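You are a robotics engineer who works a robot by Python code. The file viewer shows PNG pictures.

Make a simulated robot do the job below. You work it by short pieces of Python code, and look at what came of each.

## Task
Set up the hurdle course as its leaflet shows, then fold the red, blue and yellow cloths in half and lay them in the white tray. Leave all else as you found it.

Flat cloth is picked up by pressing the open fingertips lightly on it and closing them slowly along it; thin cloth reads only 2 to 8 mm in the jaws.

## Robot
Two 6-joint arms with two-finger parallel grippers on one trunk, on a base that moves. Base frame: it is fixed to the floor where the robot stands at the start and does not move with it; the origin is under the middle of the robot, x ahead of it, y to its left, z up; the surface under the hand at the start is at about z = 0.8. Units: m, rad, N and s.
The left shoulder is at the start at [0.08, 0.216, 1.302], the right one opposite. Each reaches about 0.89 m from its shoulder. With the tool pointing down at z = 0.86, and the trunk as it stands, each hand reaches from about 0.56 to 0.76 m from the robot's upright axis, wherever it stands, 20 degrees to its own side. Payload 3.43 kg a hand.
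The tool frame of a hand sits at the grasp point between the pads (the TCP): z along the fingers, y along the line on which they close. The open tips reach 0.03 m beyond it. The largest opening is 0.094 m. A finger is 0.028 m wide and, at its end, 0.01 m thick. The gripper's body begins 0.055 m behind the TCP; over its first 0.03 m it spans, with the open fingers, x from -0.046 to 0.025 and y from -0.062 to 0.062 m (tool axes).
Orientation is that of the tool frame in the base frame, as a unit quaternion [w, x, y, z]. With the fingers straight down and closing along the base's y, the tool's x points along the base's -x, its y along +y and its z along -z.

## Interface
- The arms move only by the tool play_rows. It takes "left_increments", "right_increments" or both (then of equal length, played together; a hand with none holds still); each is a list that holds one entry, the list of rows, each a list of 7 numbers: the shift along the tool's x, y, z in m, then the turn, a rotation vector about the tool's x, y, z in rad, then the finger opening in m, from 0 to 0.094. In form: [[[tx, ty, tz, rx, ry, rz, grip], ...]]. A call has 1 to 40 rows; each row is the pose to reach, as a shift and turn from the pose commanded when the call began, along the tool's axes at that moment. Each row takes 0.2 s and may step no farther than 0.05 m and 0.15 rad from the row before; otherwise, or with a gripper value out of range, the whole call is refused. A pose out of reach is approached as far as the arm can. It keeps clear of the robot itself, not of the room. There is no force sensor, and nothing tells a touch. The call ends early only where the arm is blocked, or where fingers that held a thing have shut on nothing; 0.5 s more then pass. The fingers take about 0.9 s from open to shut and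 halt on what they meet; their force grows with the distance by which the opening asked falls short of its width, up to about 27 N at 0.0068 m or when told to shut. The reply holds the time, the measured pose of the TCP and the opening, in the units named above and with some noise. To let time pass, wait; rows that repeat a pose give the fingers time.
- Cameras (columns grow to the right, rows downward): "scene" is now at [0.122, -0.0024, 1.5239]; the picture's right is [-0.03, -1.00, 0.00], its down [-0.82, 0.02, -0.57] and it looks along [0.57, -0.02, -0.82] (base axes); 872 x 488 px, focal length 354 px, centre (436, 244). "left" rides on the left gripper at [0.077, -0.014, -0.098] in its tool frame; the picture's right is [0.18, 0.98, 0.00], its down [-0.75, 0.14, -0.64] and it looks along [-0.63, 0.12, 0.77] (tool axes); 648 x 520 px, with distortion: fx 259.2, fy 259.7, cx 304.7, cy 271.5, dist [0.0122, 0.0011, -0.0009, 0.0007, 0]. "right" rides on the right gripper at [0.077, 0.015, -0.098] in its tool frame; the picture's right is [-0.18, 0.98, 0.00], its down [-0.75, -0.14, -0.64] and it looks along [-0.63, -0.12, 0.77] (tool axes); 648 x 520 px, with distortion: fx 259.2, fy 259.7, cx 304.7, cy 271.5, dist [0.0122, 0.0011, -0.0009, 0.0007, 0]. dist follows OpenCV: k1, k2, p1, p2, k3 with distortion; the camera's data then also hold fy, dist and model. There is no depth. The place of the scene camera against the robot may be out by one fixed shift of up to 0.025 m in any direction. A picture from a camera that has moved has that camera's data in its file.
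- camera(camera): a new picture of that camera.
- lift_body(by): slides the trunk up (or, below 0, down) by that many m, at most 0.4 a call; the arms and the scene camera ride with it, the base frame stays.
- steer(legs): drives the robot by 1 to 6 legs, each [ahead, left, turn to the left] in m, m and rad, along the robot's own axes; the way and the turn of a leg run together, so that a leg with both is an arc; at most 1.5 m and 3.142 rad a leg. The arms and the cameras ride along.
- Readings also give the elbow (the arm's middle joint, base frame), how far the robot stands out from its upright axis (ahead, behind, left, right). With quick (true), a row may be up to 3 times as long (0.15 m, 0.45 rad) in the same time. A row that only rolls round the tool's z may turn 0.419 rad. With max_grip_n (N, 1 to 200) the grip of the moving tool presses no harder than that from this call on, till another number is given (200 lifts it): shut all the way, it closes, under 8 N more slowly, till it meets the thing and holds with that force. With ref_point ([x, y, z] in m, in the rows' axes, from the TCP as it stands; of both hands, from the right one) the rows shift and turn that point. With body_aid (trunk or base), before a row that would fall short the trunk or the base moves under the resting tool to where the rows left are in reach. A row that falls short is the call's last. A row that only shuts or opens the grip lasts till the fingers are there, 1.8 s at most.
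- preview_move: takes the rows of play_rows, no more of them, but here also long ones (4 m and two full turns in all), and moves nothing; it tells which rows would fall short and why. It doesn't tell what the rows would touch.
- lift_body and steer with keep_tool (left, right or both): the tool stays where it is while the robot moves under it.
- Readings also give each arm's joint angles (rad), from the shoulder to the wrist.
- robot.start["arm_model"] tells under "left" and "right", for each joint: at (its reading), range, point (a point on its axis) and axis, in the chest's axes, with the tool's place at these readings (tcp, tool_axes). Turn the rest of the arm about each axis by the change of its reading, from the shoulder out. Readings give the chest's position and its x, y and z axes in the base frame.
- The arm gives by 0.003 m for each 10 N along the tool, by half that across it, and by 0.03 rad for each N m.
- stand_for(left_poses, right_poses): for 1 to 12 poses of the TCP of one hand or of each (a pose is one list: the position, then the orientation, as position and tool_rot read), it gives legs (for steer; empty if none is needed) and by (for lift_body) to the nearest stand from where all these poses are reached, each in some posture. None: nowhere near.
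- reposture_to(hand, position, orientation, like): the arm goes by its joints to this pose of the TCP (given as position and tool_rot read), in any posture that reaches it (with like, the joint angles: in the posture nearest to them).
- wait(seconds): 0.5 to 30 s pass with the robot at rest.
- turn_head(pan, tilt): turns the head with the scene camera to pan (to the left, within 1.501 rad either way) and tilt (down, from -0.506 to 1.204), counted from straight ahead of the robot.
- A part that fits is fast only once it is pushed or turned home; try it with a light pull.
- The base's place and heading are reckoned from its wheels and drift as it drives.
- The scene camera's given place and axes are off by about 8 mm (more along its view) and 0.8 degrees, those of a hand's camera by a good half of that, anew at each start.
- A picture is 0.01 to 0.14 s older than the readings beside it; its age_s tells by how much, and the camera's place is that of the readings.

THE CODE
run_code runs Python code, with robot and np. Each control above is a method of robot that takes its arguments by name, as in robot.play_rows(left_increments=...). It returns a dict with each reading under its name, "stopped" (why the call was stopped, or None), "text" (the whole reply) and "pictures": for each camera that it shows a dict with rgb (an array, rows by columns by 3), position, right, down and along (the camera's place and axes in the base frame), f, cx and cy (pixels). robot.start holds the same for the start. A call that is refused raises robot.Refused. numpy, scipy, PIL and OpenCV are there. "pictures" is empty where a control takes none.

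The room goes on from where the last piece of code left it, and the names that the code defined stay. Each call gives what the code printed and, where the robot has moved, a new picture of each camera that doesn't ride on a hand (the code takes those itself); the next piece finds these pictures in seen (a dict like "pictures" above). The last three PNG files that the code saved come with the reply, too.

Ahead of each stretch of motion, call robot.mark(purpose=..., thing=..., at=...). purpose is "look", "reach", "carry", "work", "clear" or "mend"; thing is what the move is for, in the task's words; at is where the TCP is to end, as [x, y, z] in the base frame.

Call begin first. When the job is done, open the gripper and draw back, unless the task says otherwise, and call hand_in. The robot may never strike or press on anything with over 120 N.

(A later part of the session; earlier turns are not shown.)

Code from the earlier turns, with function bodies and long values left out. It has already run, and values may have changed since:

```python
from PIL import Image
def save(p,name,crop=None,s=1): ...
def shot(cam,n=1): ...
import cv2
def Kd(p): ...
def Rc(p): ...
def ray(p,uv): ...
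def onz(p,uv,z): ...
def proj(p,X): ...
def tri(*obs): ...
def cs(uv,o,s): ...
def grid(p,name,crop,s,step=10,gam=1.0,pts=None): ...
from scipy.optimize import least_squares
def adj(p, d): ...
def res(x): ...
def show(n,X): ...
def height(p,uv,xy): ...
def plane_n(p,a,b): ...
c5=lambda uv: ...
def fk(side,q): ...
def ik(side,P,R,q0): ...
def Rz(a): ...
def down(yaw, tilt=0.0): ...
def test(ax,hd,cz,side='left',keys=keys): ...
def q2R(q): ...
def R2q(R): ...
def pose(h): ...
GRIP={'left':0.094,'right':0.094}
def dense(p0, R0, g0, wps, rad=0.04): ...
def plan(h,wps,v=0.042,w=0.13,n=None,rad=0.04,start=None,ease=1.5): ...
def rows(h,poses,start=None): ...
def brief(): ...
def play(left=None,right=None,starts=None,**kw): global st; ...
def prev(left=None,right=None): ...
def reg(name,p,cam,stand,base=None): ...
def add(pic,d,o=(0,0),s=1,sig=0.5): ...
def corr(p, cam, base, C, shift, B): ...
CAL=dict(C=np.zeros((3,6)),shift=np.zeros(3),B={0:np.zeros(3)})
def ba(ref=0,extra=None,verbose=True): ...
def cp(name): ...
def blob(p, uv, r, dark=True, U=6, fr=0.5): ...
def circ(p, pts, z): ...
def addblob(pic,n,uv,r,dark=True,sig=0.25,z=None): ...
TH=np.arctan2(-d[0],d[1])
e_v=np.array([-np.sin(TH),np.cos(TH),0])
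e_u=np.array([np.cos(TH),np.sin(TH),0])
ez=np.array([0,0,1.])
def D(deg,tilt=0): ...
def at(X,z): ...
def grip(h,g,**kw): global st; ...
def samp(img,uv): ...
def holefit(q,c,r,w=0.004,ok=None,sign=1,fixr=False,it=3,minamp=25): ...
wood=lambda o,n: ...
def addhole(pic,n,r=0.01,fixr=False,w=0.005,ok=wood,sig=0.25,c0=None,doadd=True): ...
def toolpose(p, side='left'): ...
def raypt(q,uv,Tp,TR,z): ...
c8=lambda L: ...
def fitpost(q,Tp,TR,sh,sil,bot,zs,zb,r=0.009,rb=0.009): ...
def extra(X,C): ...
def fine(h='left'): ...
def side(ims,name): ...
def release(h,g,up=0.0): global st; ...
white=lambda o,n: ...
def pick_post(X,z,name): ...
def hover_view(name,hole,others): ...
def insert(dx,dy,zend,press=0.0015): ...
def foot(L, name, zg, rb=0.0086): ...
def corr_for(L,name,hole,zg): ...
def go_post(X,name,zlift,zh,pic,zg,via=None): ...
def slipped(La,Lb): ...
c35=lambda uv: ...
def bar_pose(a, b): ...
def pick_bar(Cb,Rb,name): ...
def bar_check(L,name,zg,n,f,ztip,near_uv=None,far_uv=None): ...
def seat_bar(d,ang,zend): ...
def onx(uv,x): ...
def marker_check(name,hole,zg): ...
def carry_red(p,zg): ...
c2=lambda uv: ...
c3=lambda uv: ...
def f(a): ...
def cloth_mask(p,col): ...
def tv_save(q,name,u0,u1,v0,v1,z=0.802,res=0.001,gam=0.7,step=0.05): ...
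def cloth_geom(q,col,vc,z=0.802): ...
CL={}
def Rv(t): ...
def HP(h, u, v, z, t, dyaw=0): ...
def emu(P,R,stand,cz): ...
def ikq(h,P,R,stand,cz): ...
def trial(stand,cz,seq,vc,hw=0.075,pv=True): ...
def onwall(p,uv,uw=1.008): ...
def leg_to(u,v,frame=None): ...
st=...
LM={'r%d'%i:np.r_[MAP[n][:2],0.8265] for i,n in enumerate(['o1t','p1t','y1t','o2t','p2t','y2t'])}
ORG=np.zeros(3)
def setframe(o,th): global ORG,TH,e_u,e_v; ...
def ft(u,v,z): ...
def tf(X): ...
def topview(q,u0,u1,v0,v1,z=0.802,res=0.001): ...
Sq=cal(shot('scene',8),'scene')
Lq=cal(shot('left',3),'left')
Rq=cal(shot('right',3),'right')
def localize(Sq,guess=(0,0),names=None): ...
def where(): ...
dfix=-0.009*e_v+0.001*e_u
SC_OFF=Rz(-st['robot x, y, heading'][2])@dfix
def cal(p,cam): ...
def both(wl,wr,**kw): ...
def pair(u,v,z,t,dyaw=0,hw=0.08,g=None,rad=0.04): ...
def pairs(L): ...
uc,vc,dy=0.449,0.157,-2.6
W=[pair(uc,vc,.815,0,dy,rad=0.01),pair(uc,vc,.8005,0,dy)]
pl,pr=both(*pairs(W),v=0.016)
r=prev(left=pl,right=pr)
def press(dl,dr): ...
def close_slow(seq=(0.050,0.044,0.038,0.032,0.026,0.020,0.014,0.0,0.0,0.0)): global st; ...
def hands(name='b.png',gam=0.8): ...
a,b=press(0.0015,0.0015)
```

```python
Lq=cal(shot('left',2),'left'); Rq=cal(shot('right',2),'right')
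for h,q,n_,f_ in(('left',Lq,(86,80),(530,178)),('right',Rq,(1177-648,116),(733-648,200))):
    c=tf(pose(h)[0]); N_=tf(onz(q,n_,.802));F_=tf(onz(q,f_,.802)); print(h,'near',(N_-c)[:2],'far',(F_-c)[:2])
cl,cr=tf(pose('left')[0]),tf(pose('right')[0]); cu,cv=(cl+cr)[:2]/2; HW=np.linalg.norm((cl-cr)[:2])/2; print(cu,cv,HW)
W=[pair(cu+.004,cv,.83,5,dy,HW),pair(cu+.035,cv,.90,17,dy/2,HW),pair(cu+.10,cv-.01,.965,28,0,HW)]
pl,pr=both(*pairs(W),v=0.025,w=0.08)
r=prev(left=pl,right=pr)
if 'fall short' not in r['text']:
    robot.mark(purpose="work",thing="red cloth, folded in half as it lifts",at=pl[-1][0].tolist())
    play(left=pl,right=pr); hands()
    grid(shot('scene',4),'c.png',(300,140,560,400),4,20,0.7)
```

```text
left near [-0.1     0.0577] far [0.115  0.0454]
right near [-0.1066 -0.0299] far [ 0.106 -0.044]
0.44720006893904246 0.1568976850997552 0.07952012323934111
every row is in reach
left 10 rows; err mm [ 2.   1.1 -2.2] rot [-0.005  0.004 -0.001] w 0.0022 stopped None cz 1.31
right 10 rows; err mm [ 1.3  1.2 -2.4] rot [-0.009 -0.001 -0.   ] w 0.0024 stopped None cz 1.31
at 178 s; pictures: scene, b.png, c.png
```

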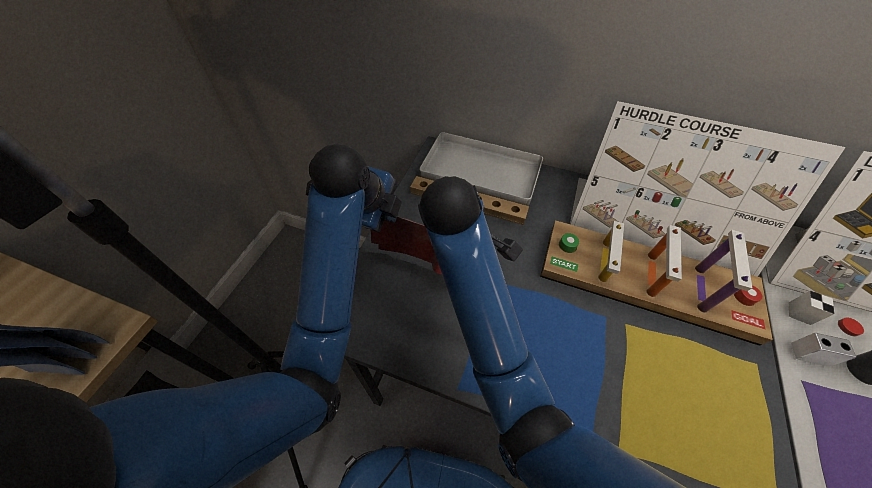

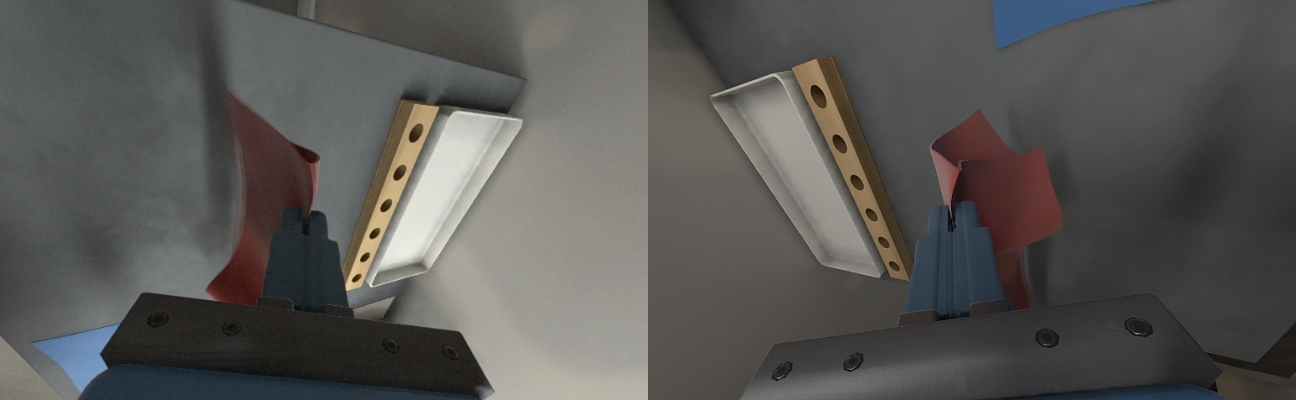

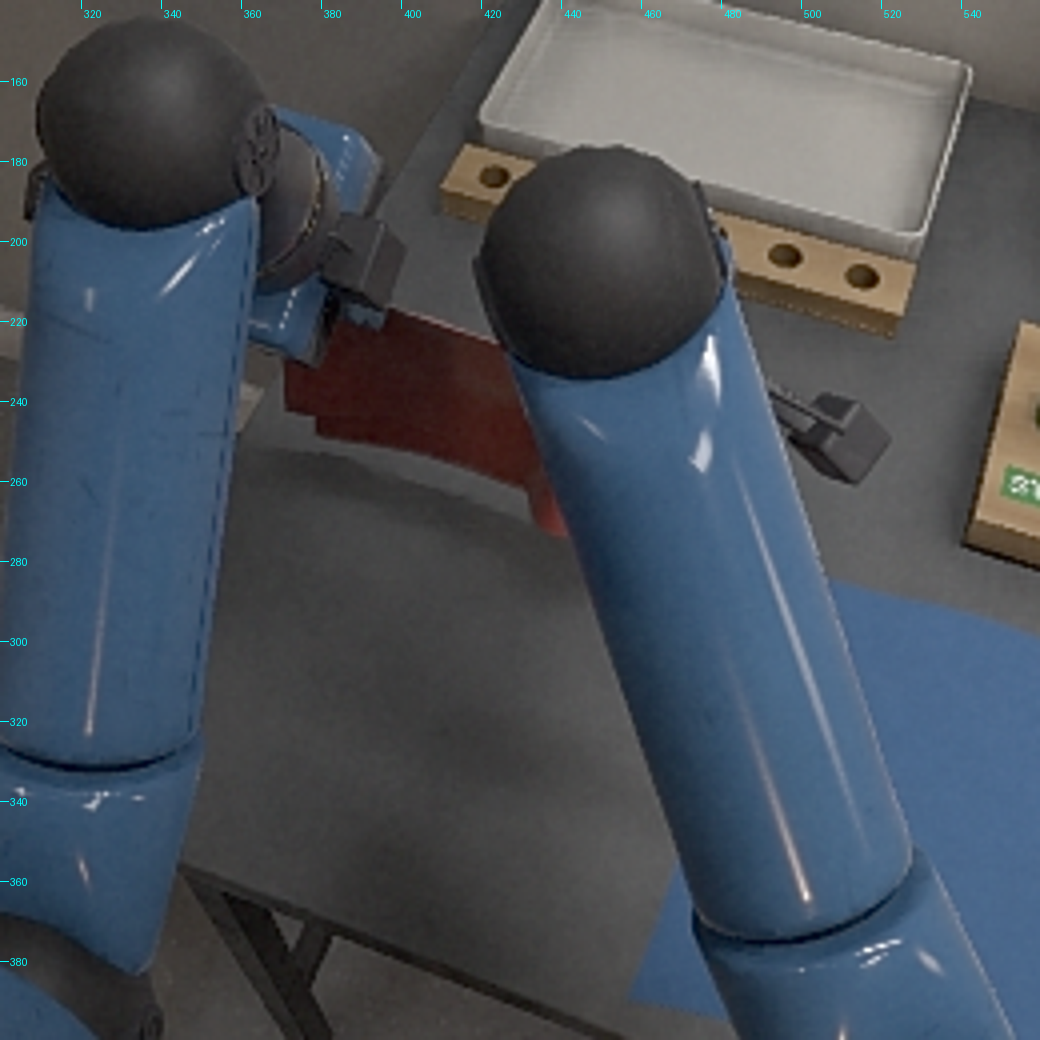

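```python
Lq=cal(shot('left',4),'left'); Rq=cal(shot('right',4),'right')
grid(Lq,'a.png',(180,70,380,320),4,20,0.6); grid(Rq,'b.png',(250,80,450,330),4,20,0.6)
brief()
```

```text
t 176.6 stopped None chest z 1.31 base [0.0378, -0.0386, 0.37]
  left [0.4747 0.3379 0.9893] tf [0.5353 0.2271 0.9893] w 0.0022 q [-0.016, 0.25, 0.0, 2.126, 0.072, -1.895, -1.672]
  right [0.5074 0.1825 0.9891] tf [0.5346 0.0683 0.9891] w 0.0024 q [-0.661, 0.398, 0.0, 1.888, -0.379, -1.92, -0.949]
at 178 s; pictures: a.png, b.png
```

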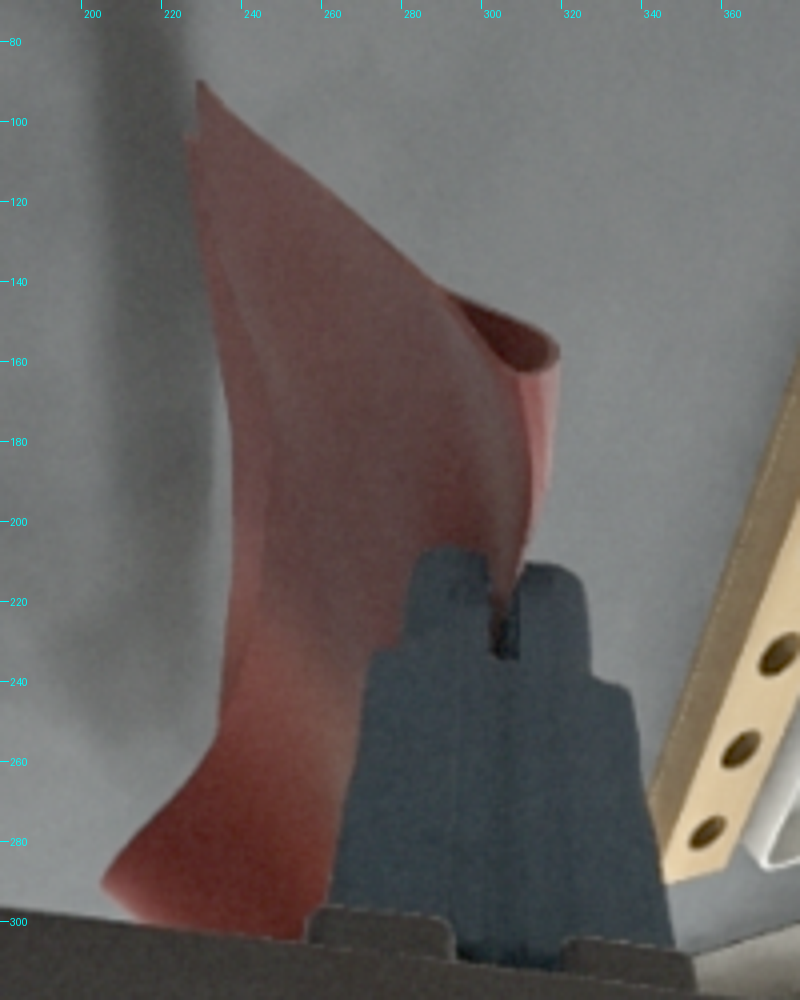

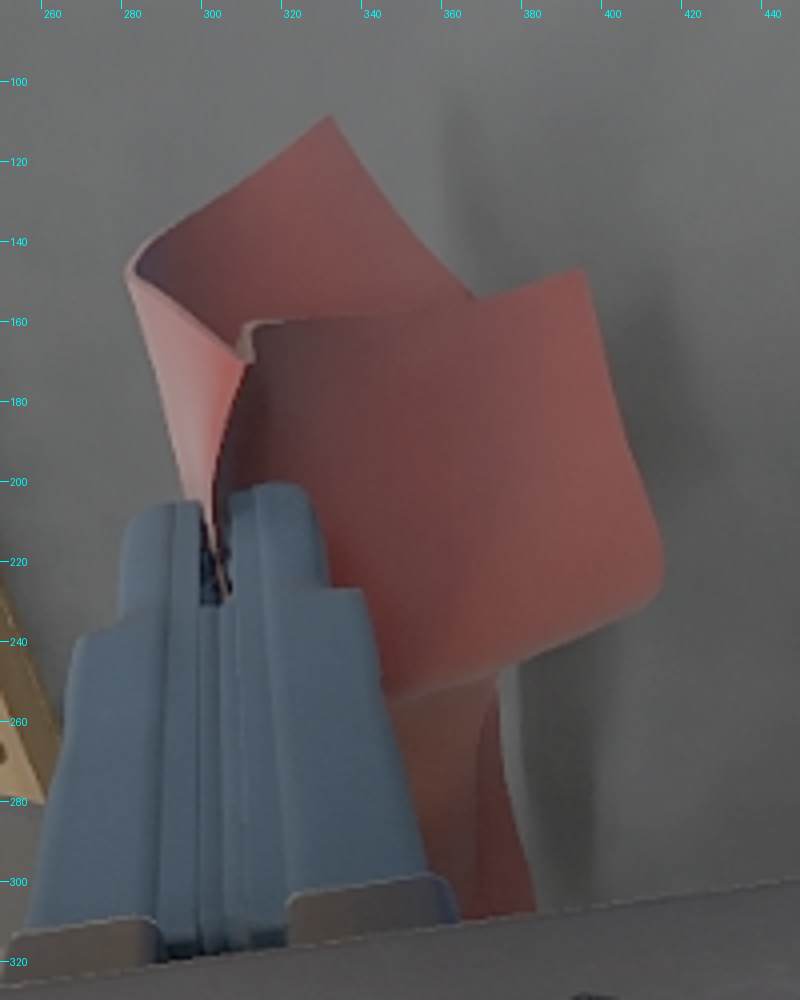

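```python
Sq=cal(shot('scene',4),'scene')
for nm,ob in dict(cone=((Lq,(206,290)),(Rq,(415,222))),farL=((Lq,(230,90)),(Sq,cs((285,410),(300,140),4))),nearL=((Lq,(226,104)),(Sq,cs((316,434),(300,140),4))),flank=((Lq,(234,255)),(Rq,(374,249)))).items():
    X,e=tri(*ob); print(nm,tf(X),e)
for uv in[(332,109),(395,147)]: print([tf(onz(Rq,uv,z)).round(3) for z in(.835,.85)])
ST=(.11,-.047,8)
robot.mark(purpose="carry",thing="red cloth",at=ft(.865,.208,.845).tolist())
st=robot.steer(legs=[leg_to(ST[0],ST[1])]); where(); brief()
Lq=cal(shot('left',4),'left'); Sq=cal(shot('scene',6),'scene')
def rackfit(q,tag):
    out={}
    for i in range(6):
        n='r%d'%i; X=ft(*LM[n]); uv=proj(q,X)[0]
        if not(15<uv[0]<q['rgb'].shape[1]-15 and 15<uv[1]<q['rgb'].shape[0]-15): continue
        f=holefit(q,X,0.0102,0.008,lambda o,n_:o[0]>o[2]+15 and o[0]>70,fixr=True,minamp=20)
        if f is not None and f[2]>25: out[n]=tf(f[0])-LM[n]; print(tag,n,(out[n][:2]*1000).round(1),f[2])
    return out
rackfit(Lq,'L'); rackfit(cal(shot('right',4),'right'),'R'); rackfit(Sq,'S'); hands()
```

```text
cone [0.5023 0.1074 0.8815] [0.0013, 0.0013]
farL [0.5329 0.2766 0.8653] [0.0006, 0.0006]
nearL [0.5371 0.2634 0.8422] [0.0016, 0.0016]
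flank [0.5343 0.1421 0.8758] [0.0009, 0.0009]
[array([0.58 , 0.033, 0.835]), array([0.574, 0.03 , 0.85 ])]
[array([0.528, 0.066, 0.835]), array([0.525, 0.061, 0.85 ])]
axis [ 0.108 -0.05 ] heading 9.3 chest 1.3099 stopped None
t 179.8 stopped None chest z 1.3099 base [0.1155, -0.0223, 0.373]
  left [0.5541 0.3574 0.9886] tf [0.617  0.2295 0.9886] w 0.0022 q [-0.016, 0.246, 0.0, 2.128, 0.073, -1.89, -1.672]
  right [0.5872 0.2022 0.988 ] tf [0.6168 0.0708 0.988 ] w 0.0024 q [-0.661, 0.398, 0.0, 1.887, -0.377, -1.918, -0.949]
L r0 [-2.5  1.1] 33
L r1 [-2.2  1. ] 33
L r2 [-2.1  0.8] 42
L r3 [-0.5  2.2] 34
R r2 [-2.8 -1.7] 31
R r3 [-2.1 -1.9] 32
R r4 [-2.4 -0.2] 28
R r5 [-2.  -0.4] 32
S r0 [-1.   1.5] 30
S r4 [1.1 0.1] 41
S r5 [ 0.9 -0. ] 33
at 182 s; pictures: scene, b.png
```

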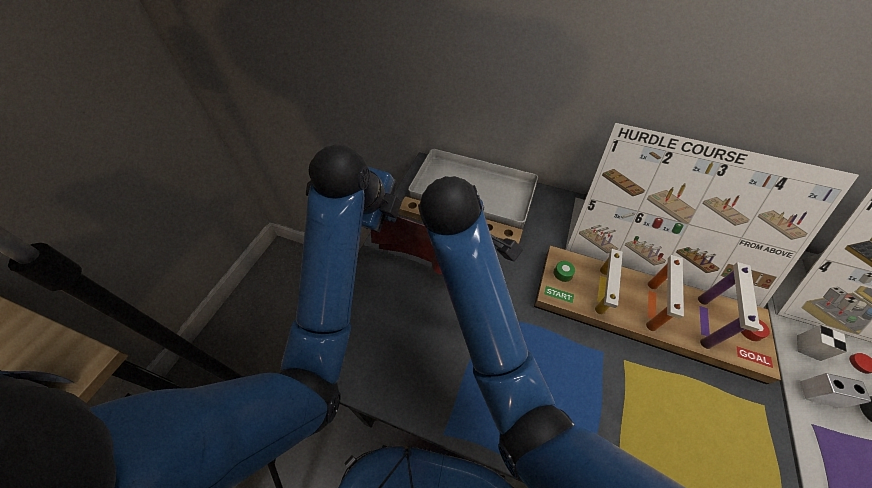

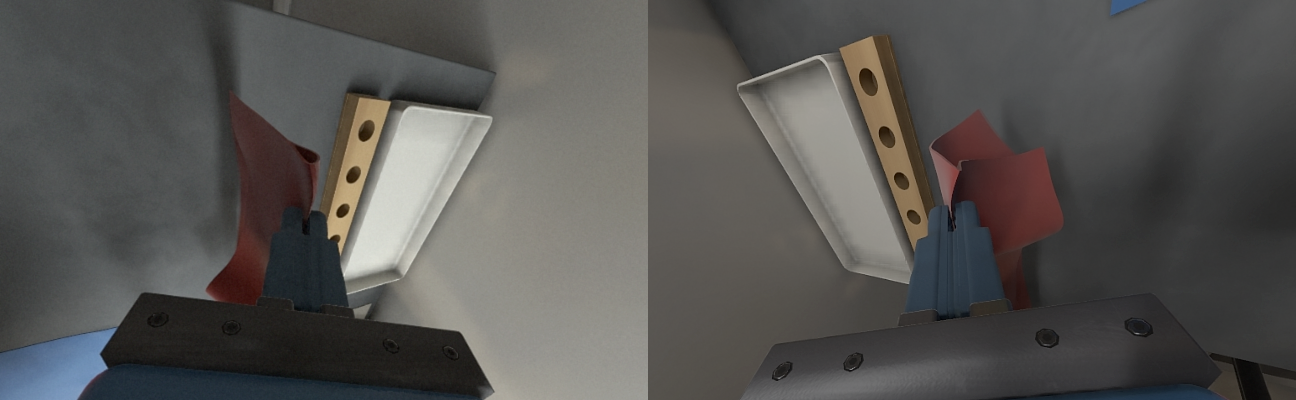

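```python
setframe((ORG-0.002*e_u)[:2],TH)
ST=(.145,-.05,9)
st=robot.steer(legs=[leg_to(ST[0],ST[1])]); where()
VT=0.128
if st['stopped'] is None:
    W=[pair(.80,VT,.98,38,0,HW),pair(.976,VT,.975,45,0,HW,rad=0.025),pair(.976,VT,.935,45,0,HW)]
    pl,pr=both(*pairs(W),v=0.035,w=0.1)
    r=prev(left=pl,right=pr)
    if 'fall short' not in r['text']:
        play(left=pl,right=pr); brief()
        Lq=cal(shot('left',4),'left'); Rq=cal(shot('right',4),'right'); Sq=cal(shot('scene',6),'scene')
        side([grid(Lq,None,(100,0,450,330),2,20,0.7),grid(Rq,None,(170,0,520,330),2,20,0.7)],'b.png')
        grid(Sq,'c.png',(380,100,600,270),5,20,0.7)
```

```text
axis [ 0.148 -0.049] heading 9.4 chest 1.3099 stopped None
every row is in reach
left 12 rows; err mm [-0.9 -0.4 -0. ] rot [ 0.005  0.001 -0.002] w 0.0022 stopped None cz 1.31
right 12 rows; err mm [-0.9 -0.1  0.2] rot [-0.003 -0.002  0.   ] w 0.0024 stopped None cz 1.31
t 187.1 stopped None chest z 1.31 base [0.1515, -0.0133, 0.376]
  left [0.8861 0.406  0.9562] tf [0.9538 0.2073 0.9562] w 0.0022 q [-0.11, 0.867, 0.0, 0.813, 0.04, -0.895, -1.635]
  right [0.9195 0.2508 0.9564] tf [0.9539 0.0486 0.9564] w 0.0024 q [-0.337, 0.901, 0.0, 0.749, -0.421, -0.97, -0.962]
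at 188 s; pictures: scene, b.png, c.png
```

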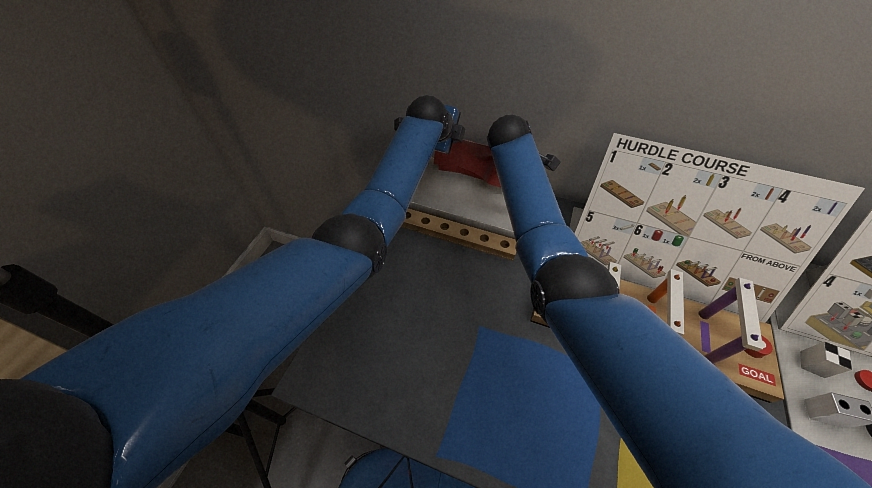

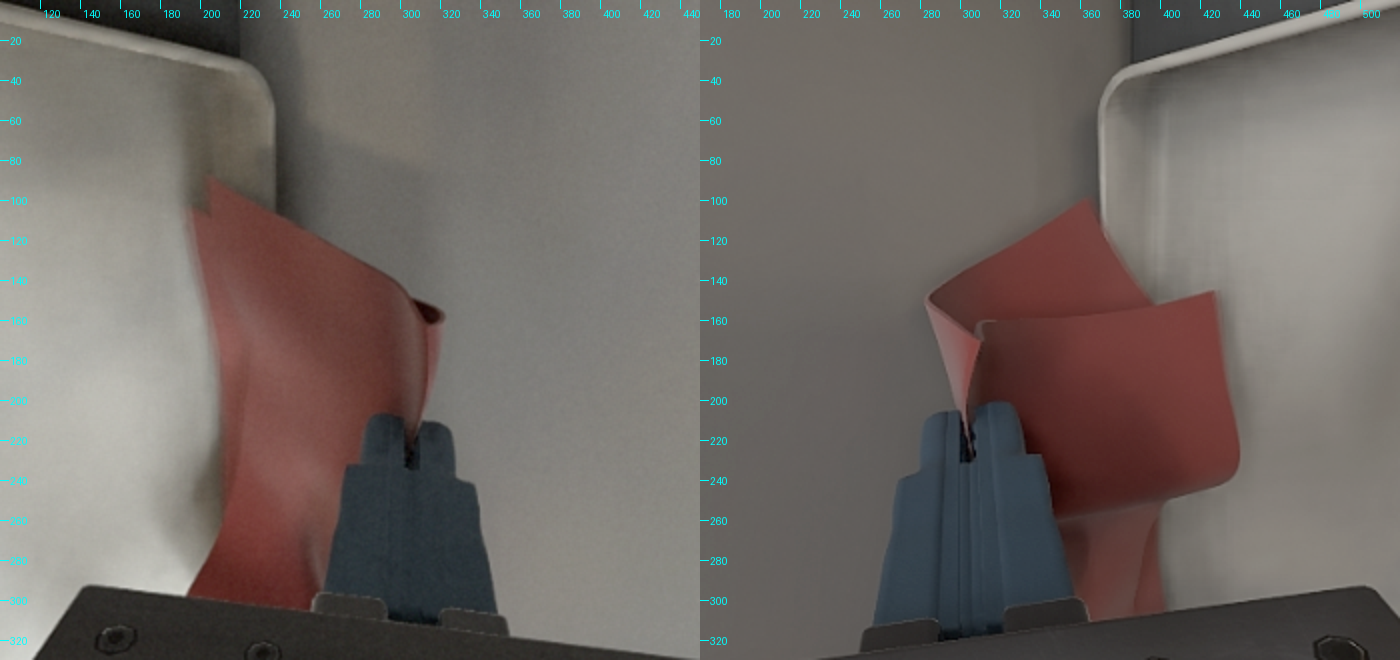

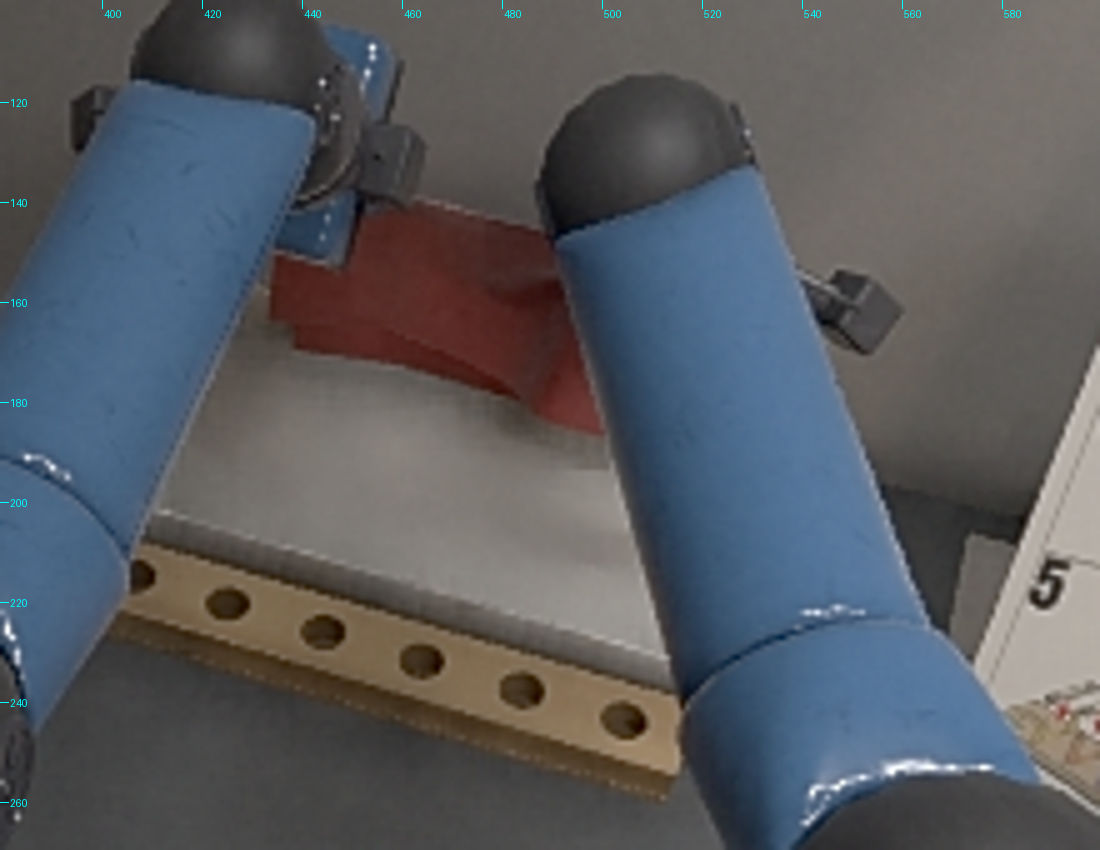

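```python
def laypath(dz=0.0,uend=.857):
    return [pair(.953,VT,.914+dz,44,0,HW,rad=.015),pair(.922,VT,.885+dz,39,0,HW,rad=.02),pair(.887,VT,.852+dz,30,0,HW,rad=.02),pair(uend,VT,.823+dz,20,0,HW)]
pl,pr=both(*pairs(laypath()),v=0.016,w=0.06)
r=prev(left=pl,right=pr)
def views():
    global Lq,Rq,Sq
    Lq=cal(shot('left',4),'left'); Rq=cal(shot('right',4),'right'); Sq=cal(shot('scene',6),'scene')
    side([grid(Lq,None,(100,0,600,340),1.5,20,0.7),grid(Rq,None,(20,0,520,340),1.5,20,0.7)],'b.png')
    grid(Sq,'c.png',(380,100,600,270),5,20,0.7)
if 'fall short' not in r['text']:
    play(left=pl,right=pr); brief(); views()
```

```text
every row is in reach
left 12 rows; err mm [ 0.2 -0.1  0.7] rot [-0.006 -0.006  0.003] w 0.0022 stopped None cz 1.31
right 12 rows; err mm [-0.   0.5 -0.3] rot [0. 0. 0.] w 0.0024 stopped None cz 1.31
t 191.2 stopped None chest z 1.31 base [0.1516, -0.0133, 0.376]
  left [0.7816 0.3836 0.8519] tf [0.8469 0.2073 0.8519] w 0.0022 q [-0.105, 0.724, 0.0, 0.904, 0.024, -1.274, -1.621]
  right [0.8147 0.2287 0.8509] tf [0.8468 0.049  0.8509] w 0.0024 q [-0.361, 0.777, 0.0, 0.803, -0.178, -1.279, -1.026]
at 191 s; pictures: scene, b.png, c.png
```

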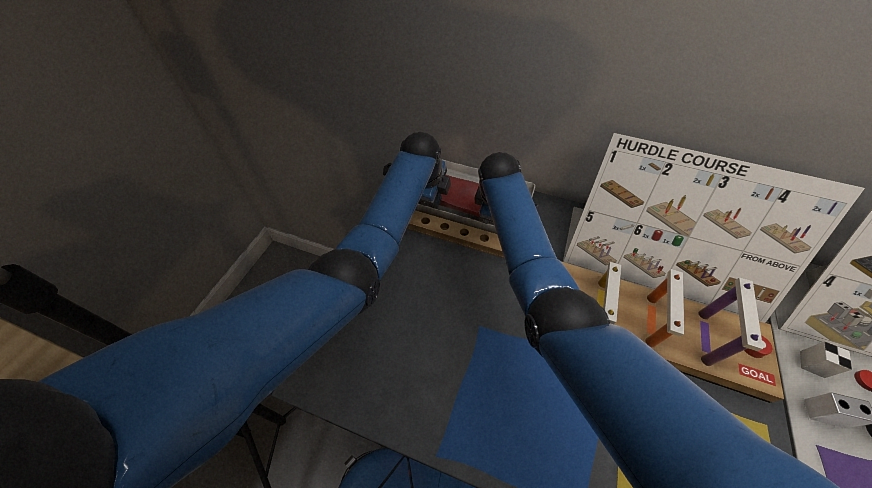

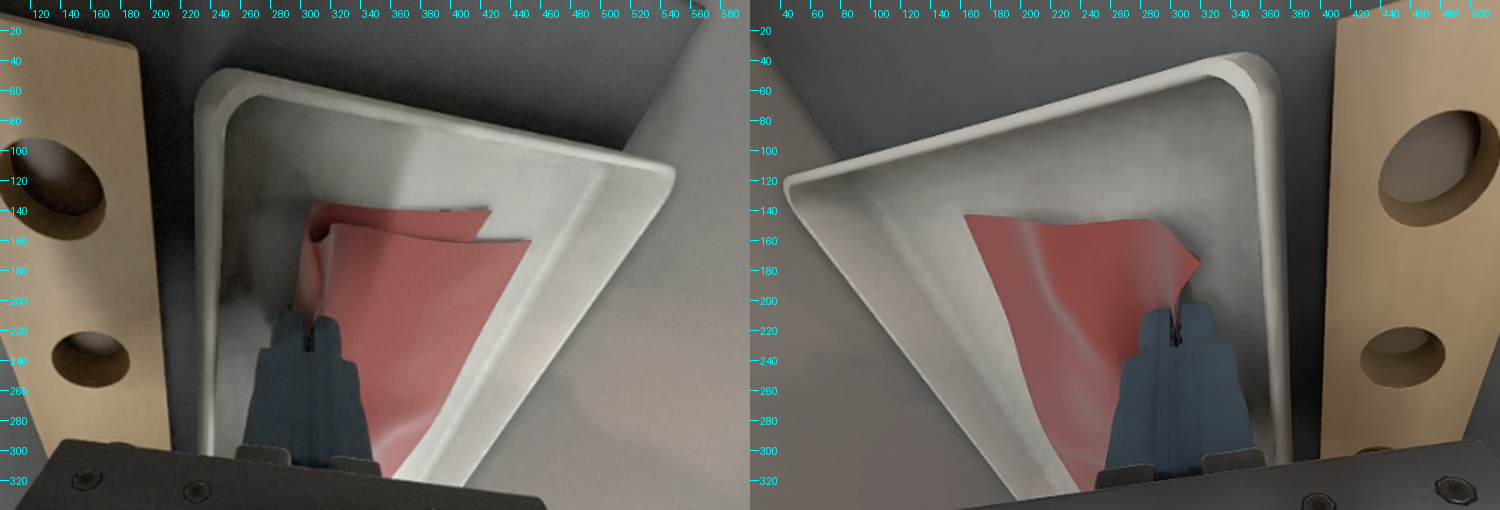

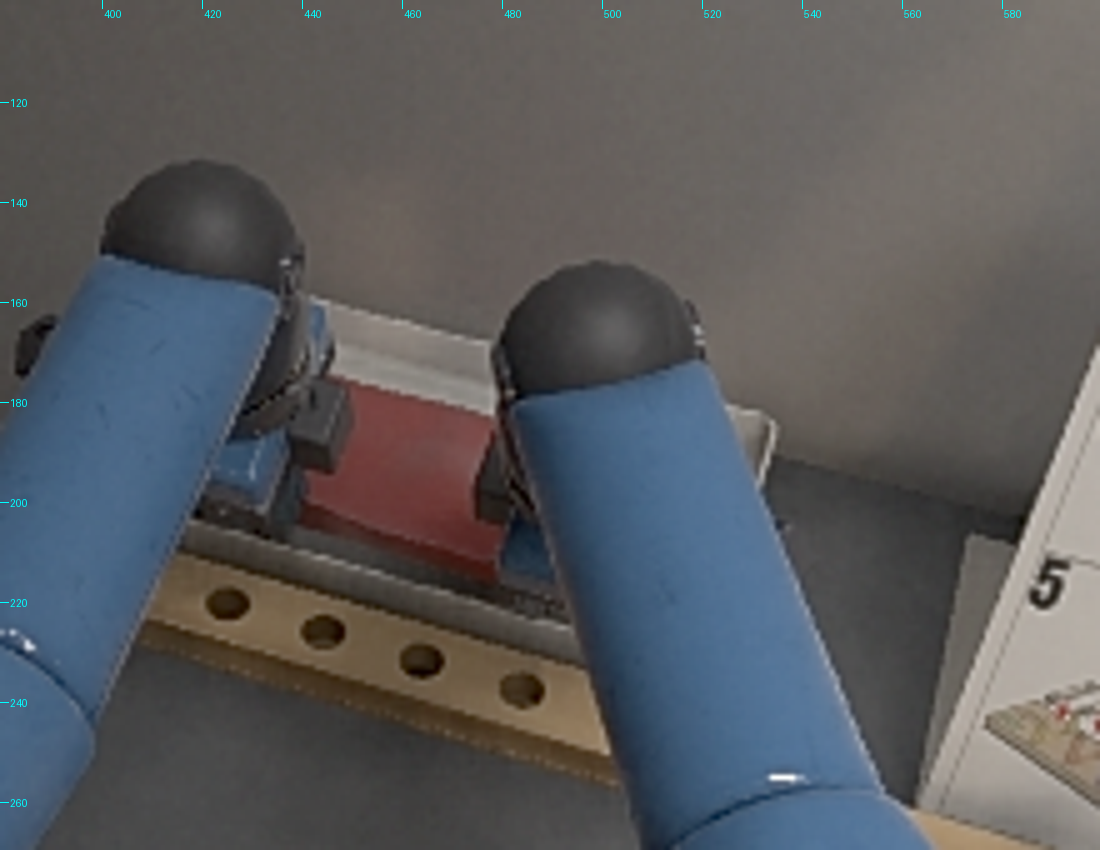

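```python
for nm,q,uv in[('L bottom',Lq,(427,140)),('L top',Lq,(453.5,160)),('L fold end',Lq,(310,136)),('R top',Rq,(162,143)),('R fold end',Rq,(320,175))]: print(nm,tf(onz(q,uv,.806)).round(3))
side([tv_save(Lq,None,.80,1.01,-.04,.30,z=.806,res=0.0005),tv_save(Rq,None,.80,1.01,-.04,.30,z=.806,res=0.0005)],'a.png')
```

```text
L bottom [0.941 0.259 0.806]
L top [0.973 0.248 0.806]
L fold end [0.859 0.253 0.806]
R top [ 0.948 -0.001  0.806]
R fold end [0.849 0.026 0.806]
at 191 s; pictures: a.png
```

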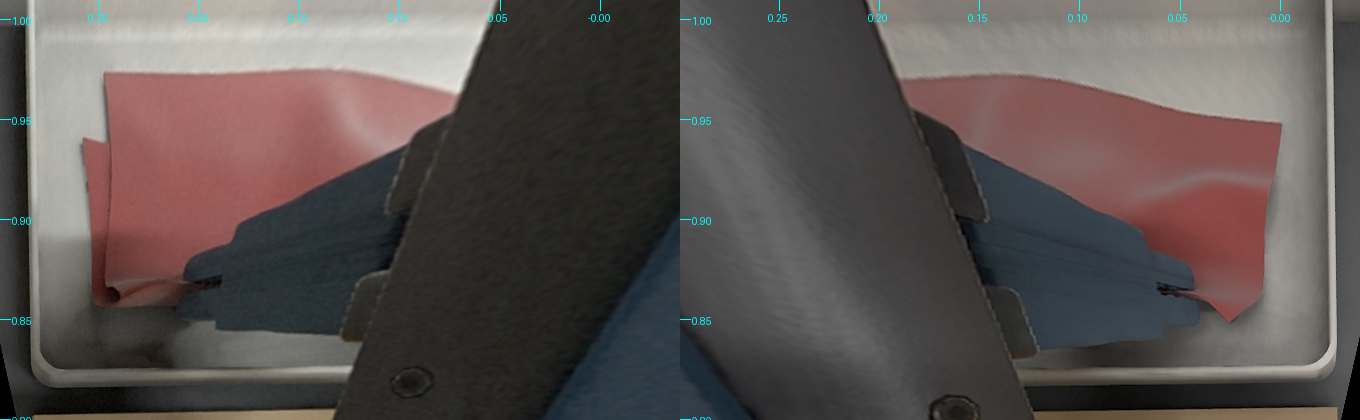

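```python
W=[pair(.868,VT,.88,27,0,HW,rad=.02),pair(.862,VT,.948,33,0,HW)]
pl,pr=both(*pairs(W),v=0.022,w=0.08)
r=prev(left=pl,right=pr)
if 'fall short' not in r['text']:
    robot.mark(purpose="mend",thing="red cloth, edges not meeting",at=pl[-1][0].tolist())
    play(left=pl,right=pr)
    st=robot.lift_body(by=-0.06,keep_tool='both'); brief(); views()
```

```text
every row is in reach
left 8 rows; err mm [ 1.2 -0.4 -0.7] rot [ 0.     0.009 -0.001] w 0.0022 stopped None cz 1.31
right 8 rows; err mm [ 0.5 -0.5  0.1] rot [0.004 0.006 0.003] w 0.0024 stopped None cz 1.31
t 194.7 stopped None chest z 1.2502 base [0.1516, -0.0133, 0.376]
  left [0.7816 0.3835 0.9733] tf [0.8469 0.2073 0.9733] w 0.0022 q [-0.103, 0.709, 0.0, 1.457, 0.03, -1.599, -1.62]
  right [0.8144 0.2278 0.9746] tf [0.8463 0.0481 0.9746] w 0.0024 q [-0.394, 0.747, 0.0, 1.388, -0.283, -1.627, -1.108]
at 195 s; pictures: scene, b.png, c.png
```

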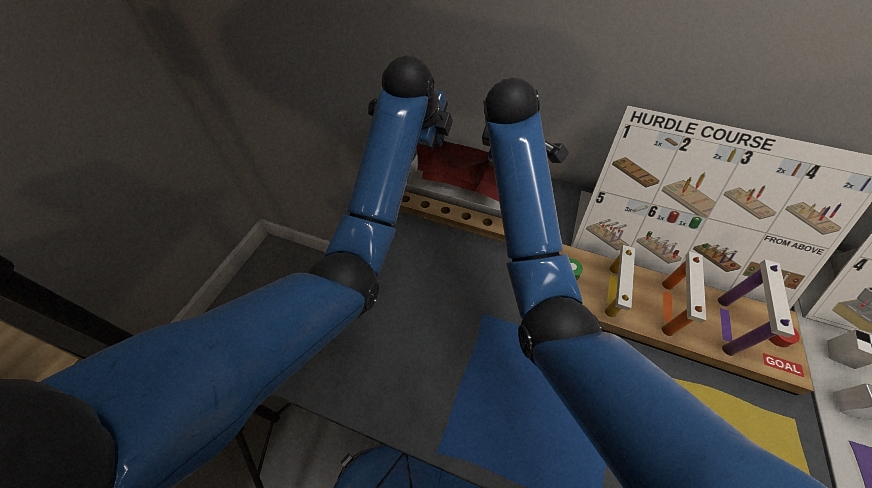

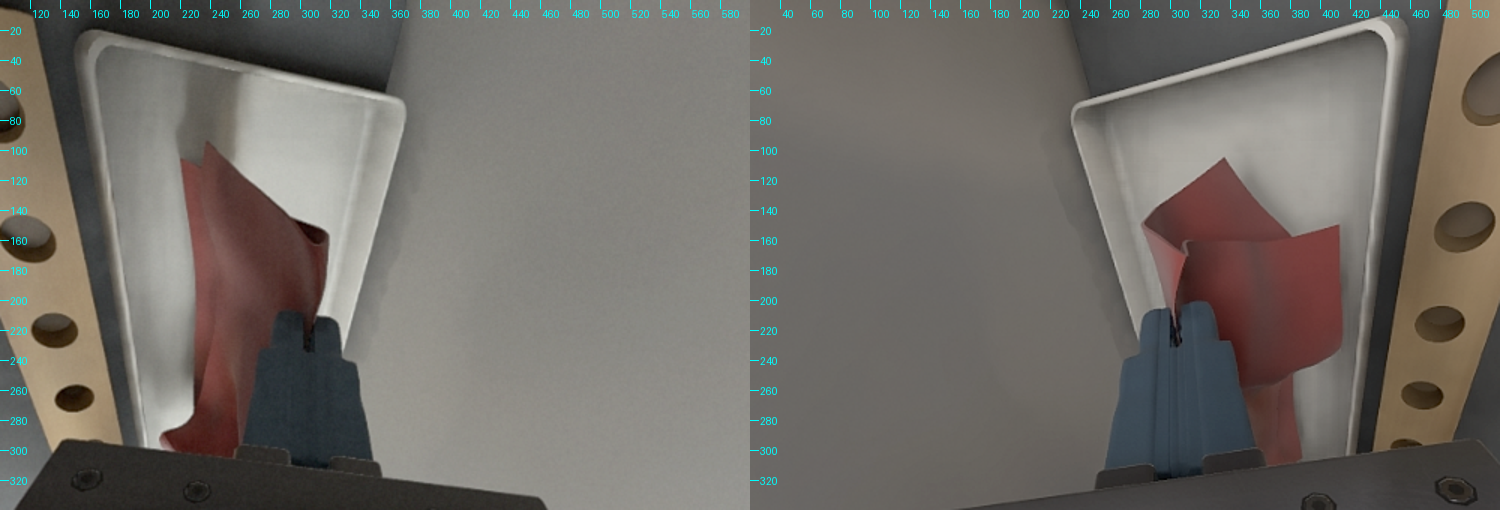

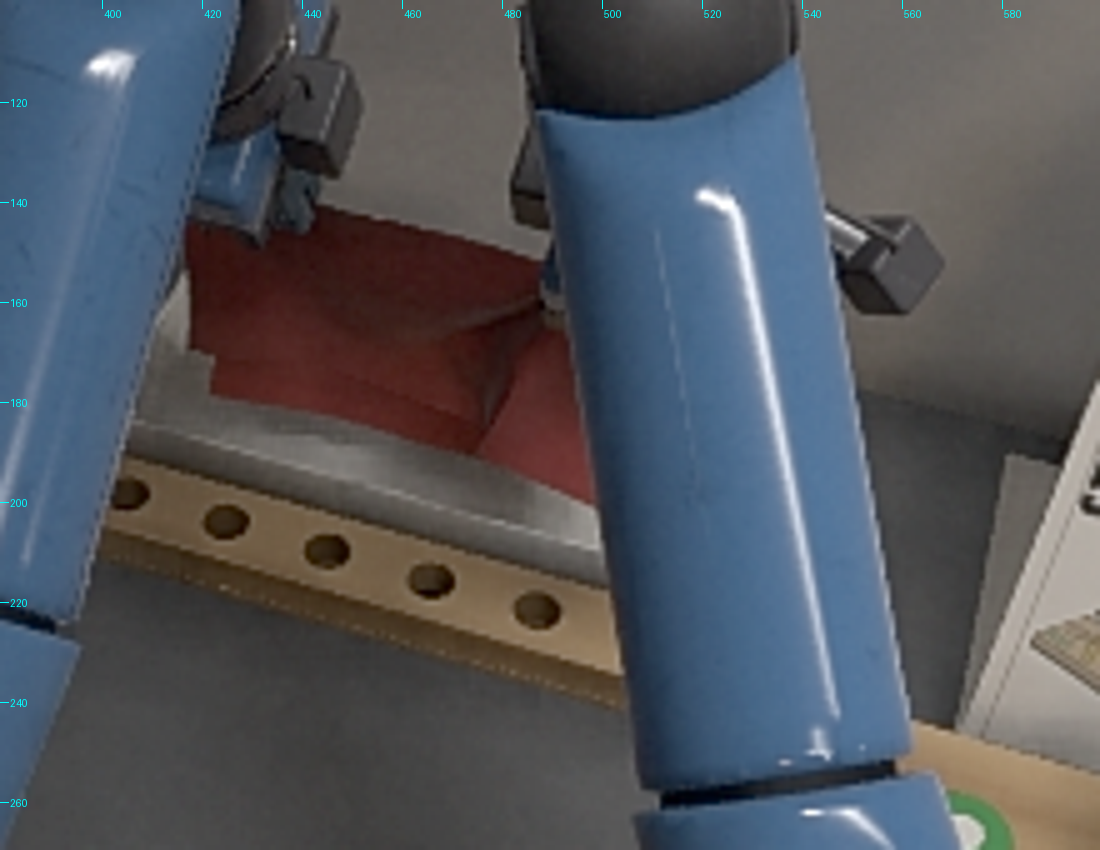

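```python
W=[pair(.838,VT,.941,33,0,HW,rad=.008),pair(.86,VT,.92,34,0,HW,rad=.015),pair(.895,VT,.896,37,0,HW,rad=.02),pair(.93,VT,.863,41,0,HW,rad=.02),pair(.955,VT,.829,44,0,HW)]
pl,pr=both(*pairs(W),v=0.016,w=0.06)
r=prev(left=pl,right=pr)
if 'fall short' not in r['text']:
    robot.mark(purpose="carry",thing="red cloth",at=pl[-1][0].tolist())
    play(left=pl,right=pr); brief(); views()
    side([tv_save(Lq,None,.80,1.01,-.04,.30,z=.807,res=0.0005),tv_save(Rq,None,.80,1.01,-.04,.30,z=.807,res=0.0005)],'a.png')
```

```text
every row is in reach
left 13 rows; err mm [-0.  -0.4  0.4] rot [-0.001 -0.003  0.   ] w 0.0022 stopped None cz 1.2503
right 13 rows; err mm [-0.  -0.8 -0.4] rot [-0.003 -0.002 -0.   ] w 0.0024 stopped None cz 1.2503
t 197.8 stopped None chest z 1.2503 base [0.1516, -0.0133, 0.376]
  left [0.8668 0.4017 0.851 ] tf [0.934  0.2072 0.851 ] w 0.0022 q [-0.108, 0.791, 0.0, 0.824, 0.047, -0.843, -1.635]
  right [0.9002 0.2458 0.8502] tf [0.934  0.0477 0.8502] w 0.0024 q [-0.349, 0.834, 0.0, 0.738, -0.443, -0.92, -0.913]
at 198 s; pictures: scene, b.png, c.png, a.png
```

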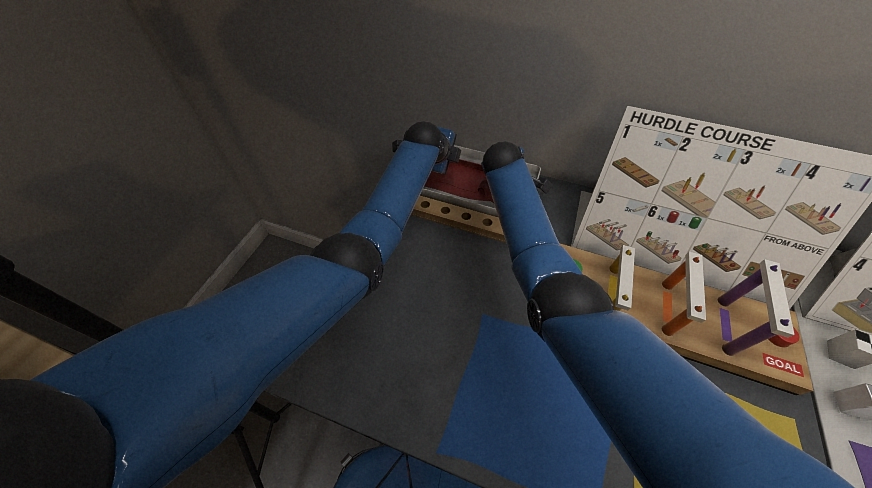

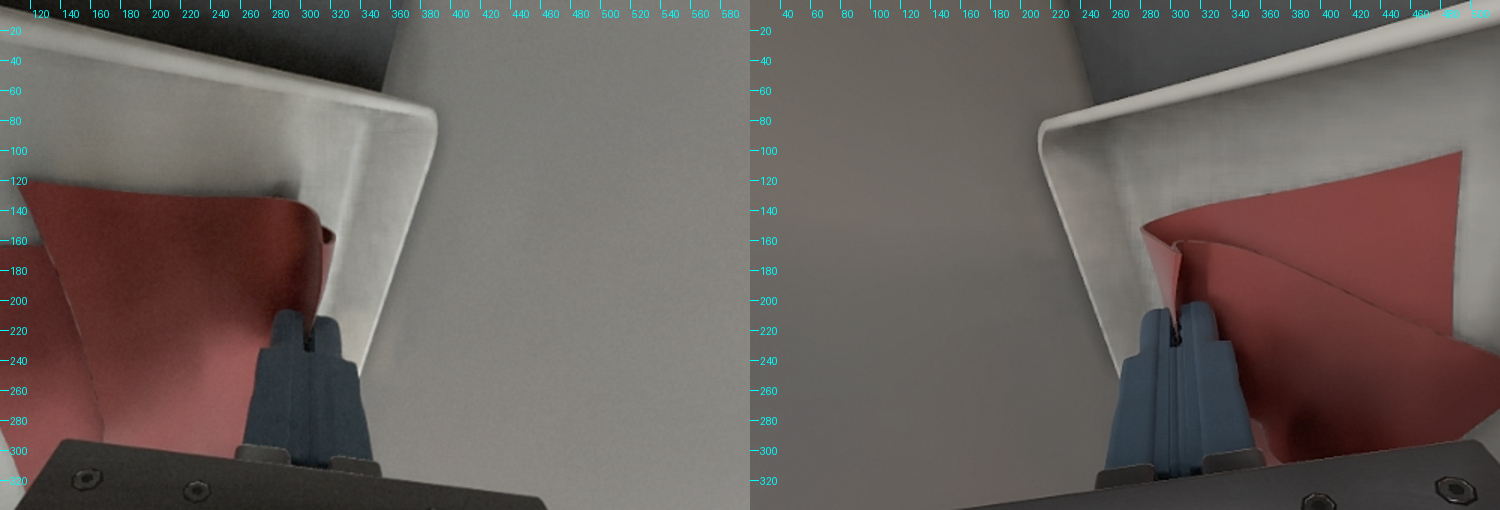

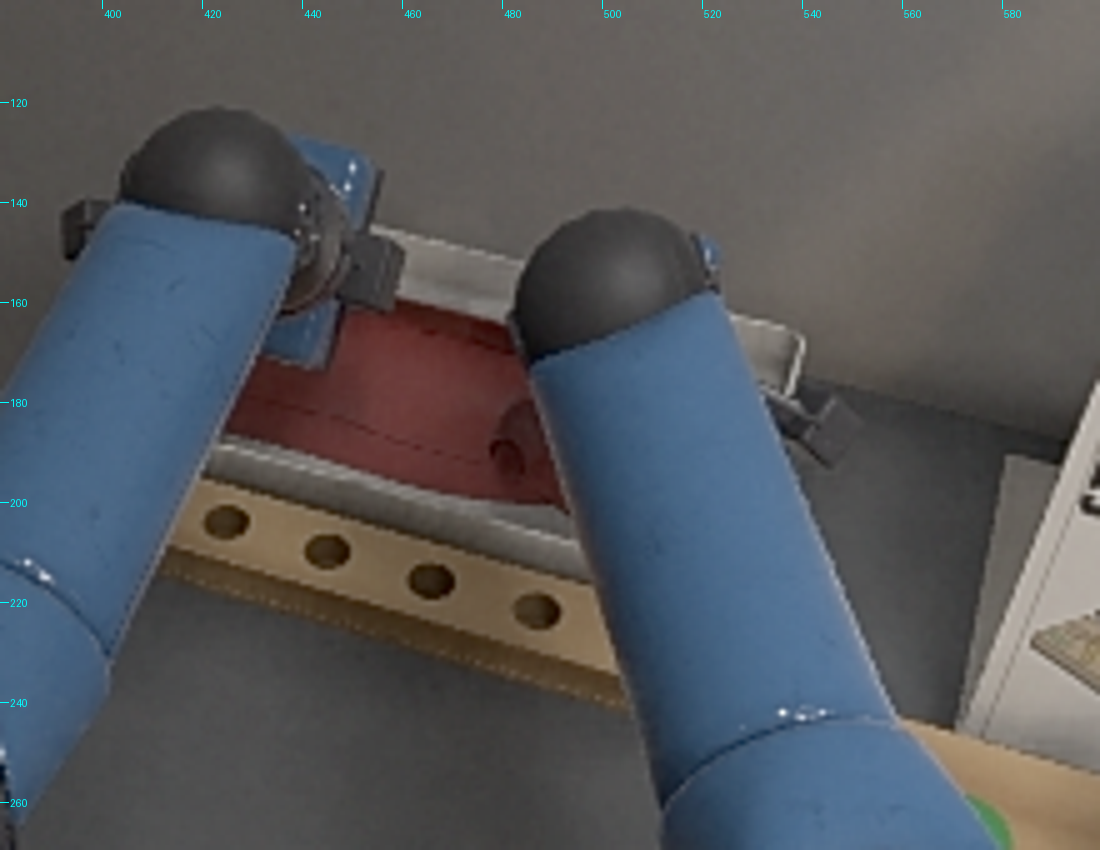

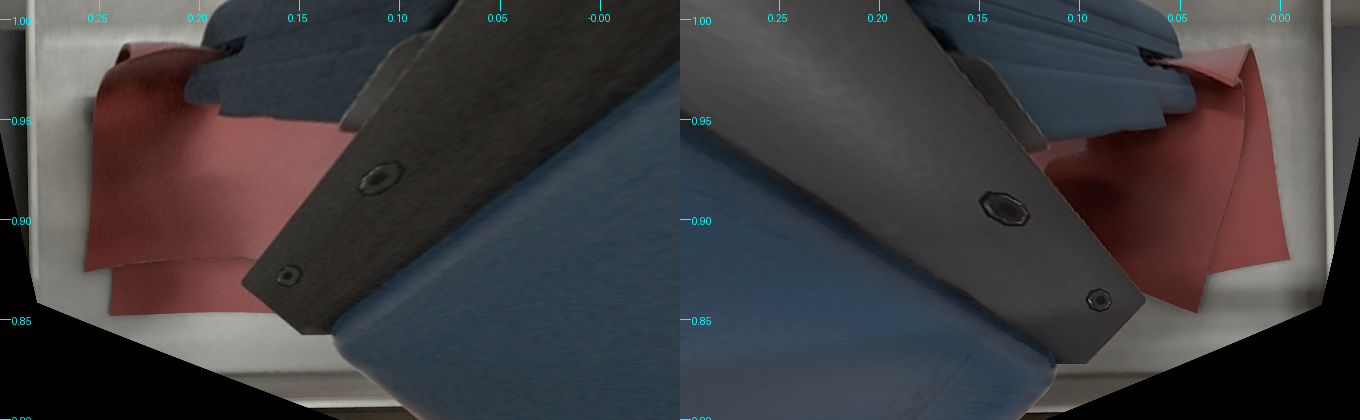

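```python
def open_both(g,shift=(0,0,0)):
    global st
    a={}
    for h in('left','right'):
        p,R=pose(h); t=R.T@(shift[0]*e_u+shift[1]*e_v+shift[2]*ez); a[h+'_increments']=[[[*map(float,t),0,0,0,g]]]; GRIP[h]=g
    st=robot.play_rows(**a); print('opened',st['left_width'],st['right_width'],st['stopped'])
W=[pair(.945,VT,.86,43,0,HW,rad=.02),pair(.88,VT,.93,34,0,HW+0.01,g=0.03)]
robot.mark(purpose="clear",thing="red cloth",at=W[-1][0][0].tolist())
open_both(0.02)
pl,pr=both(*pairs(W),v=0.025,w=0.08)
play(left=pl,right=pr); views()
side([tv_save(Lq,None,.80,1.01,-.04,.30,z=.807,res=0.0005),tv_save(Rq,None,.80,1.01,-.04,.30,z=.807,res=0.0005)],'a.png')
```

```text
opened 0.0202 0.0204 None
left 7 rows; err mm [-0.4 -0.7 -0.6] rot [ 0.005 -0.004  0.005] w 0.0302 stopped None cz 1.2503
right 7 rows; err mm [-0.9  0.1 -0.5] rot [-0.002 -0.004  0.001] w 0.0294 stopped None cz 1.2503
at 200 s; pictures: scene, b.png, c.png, a.png
```

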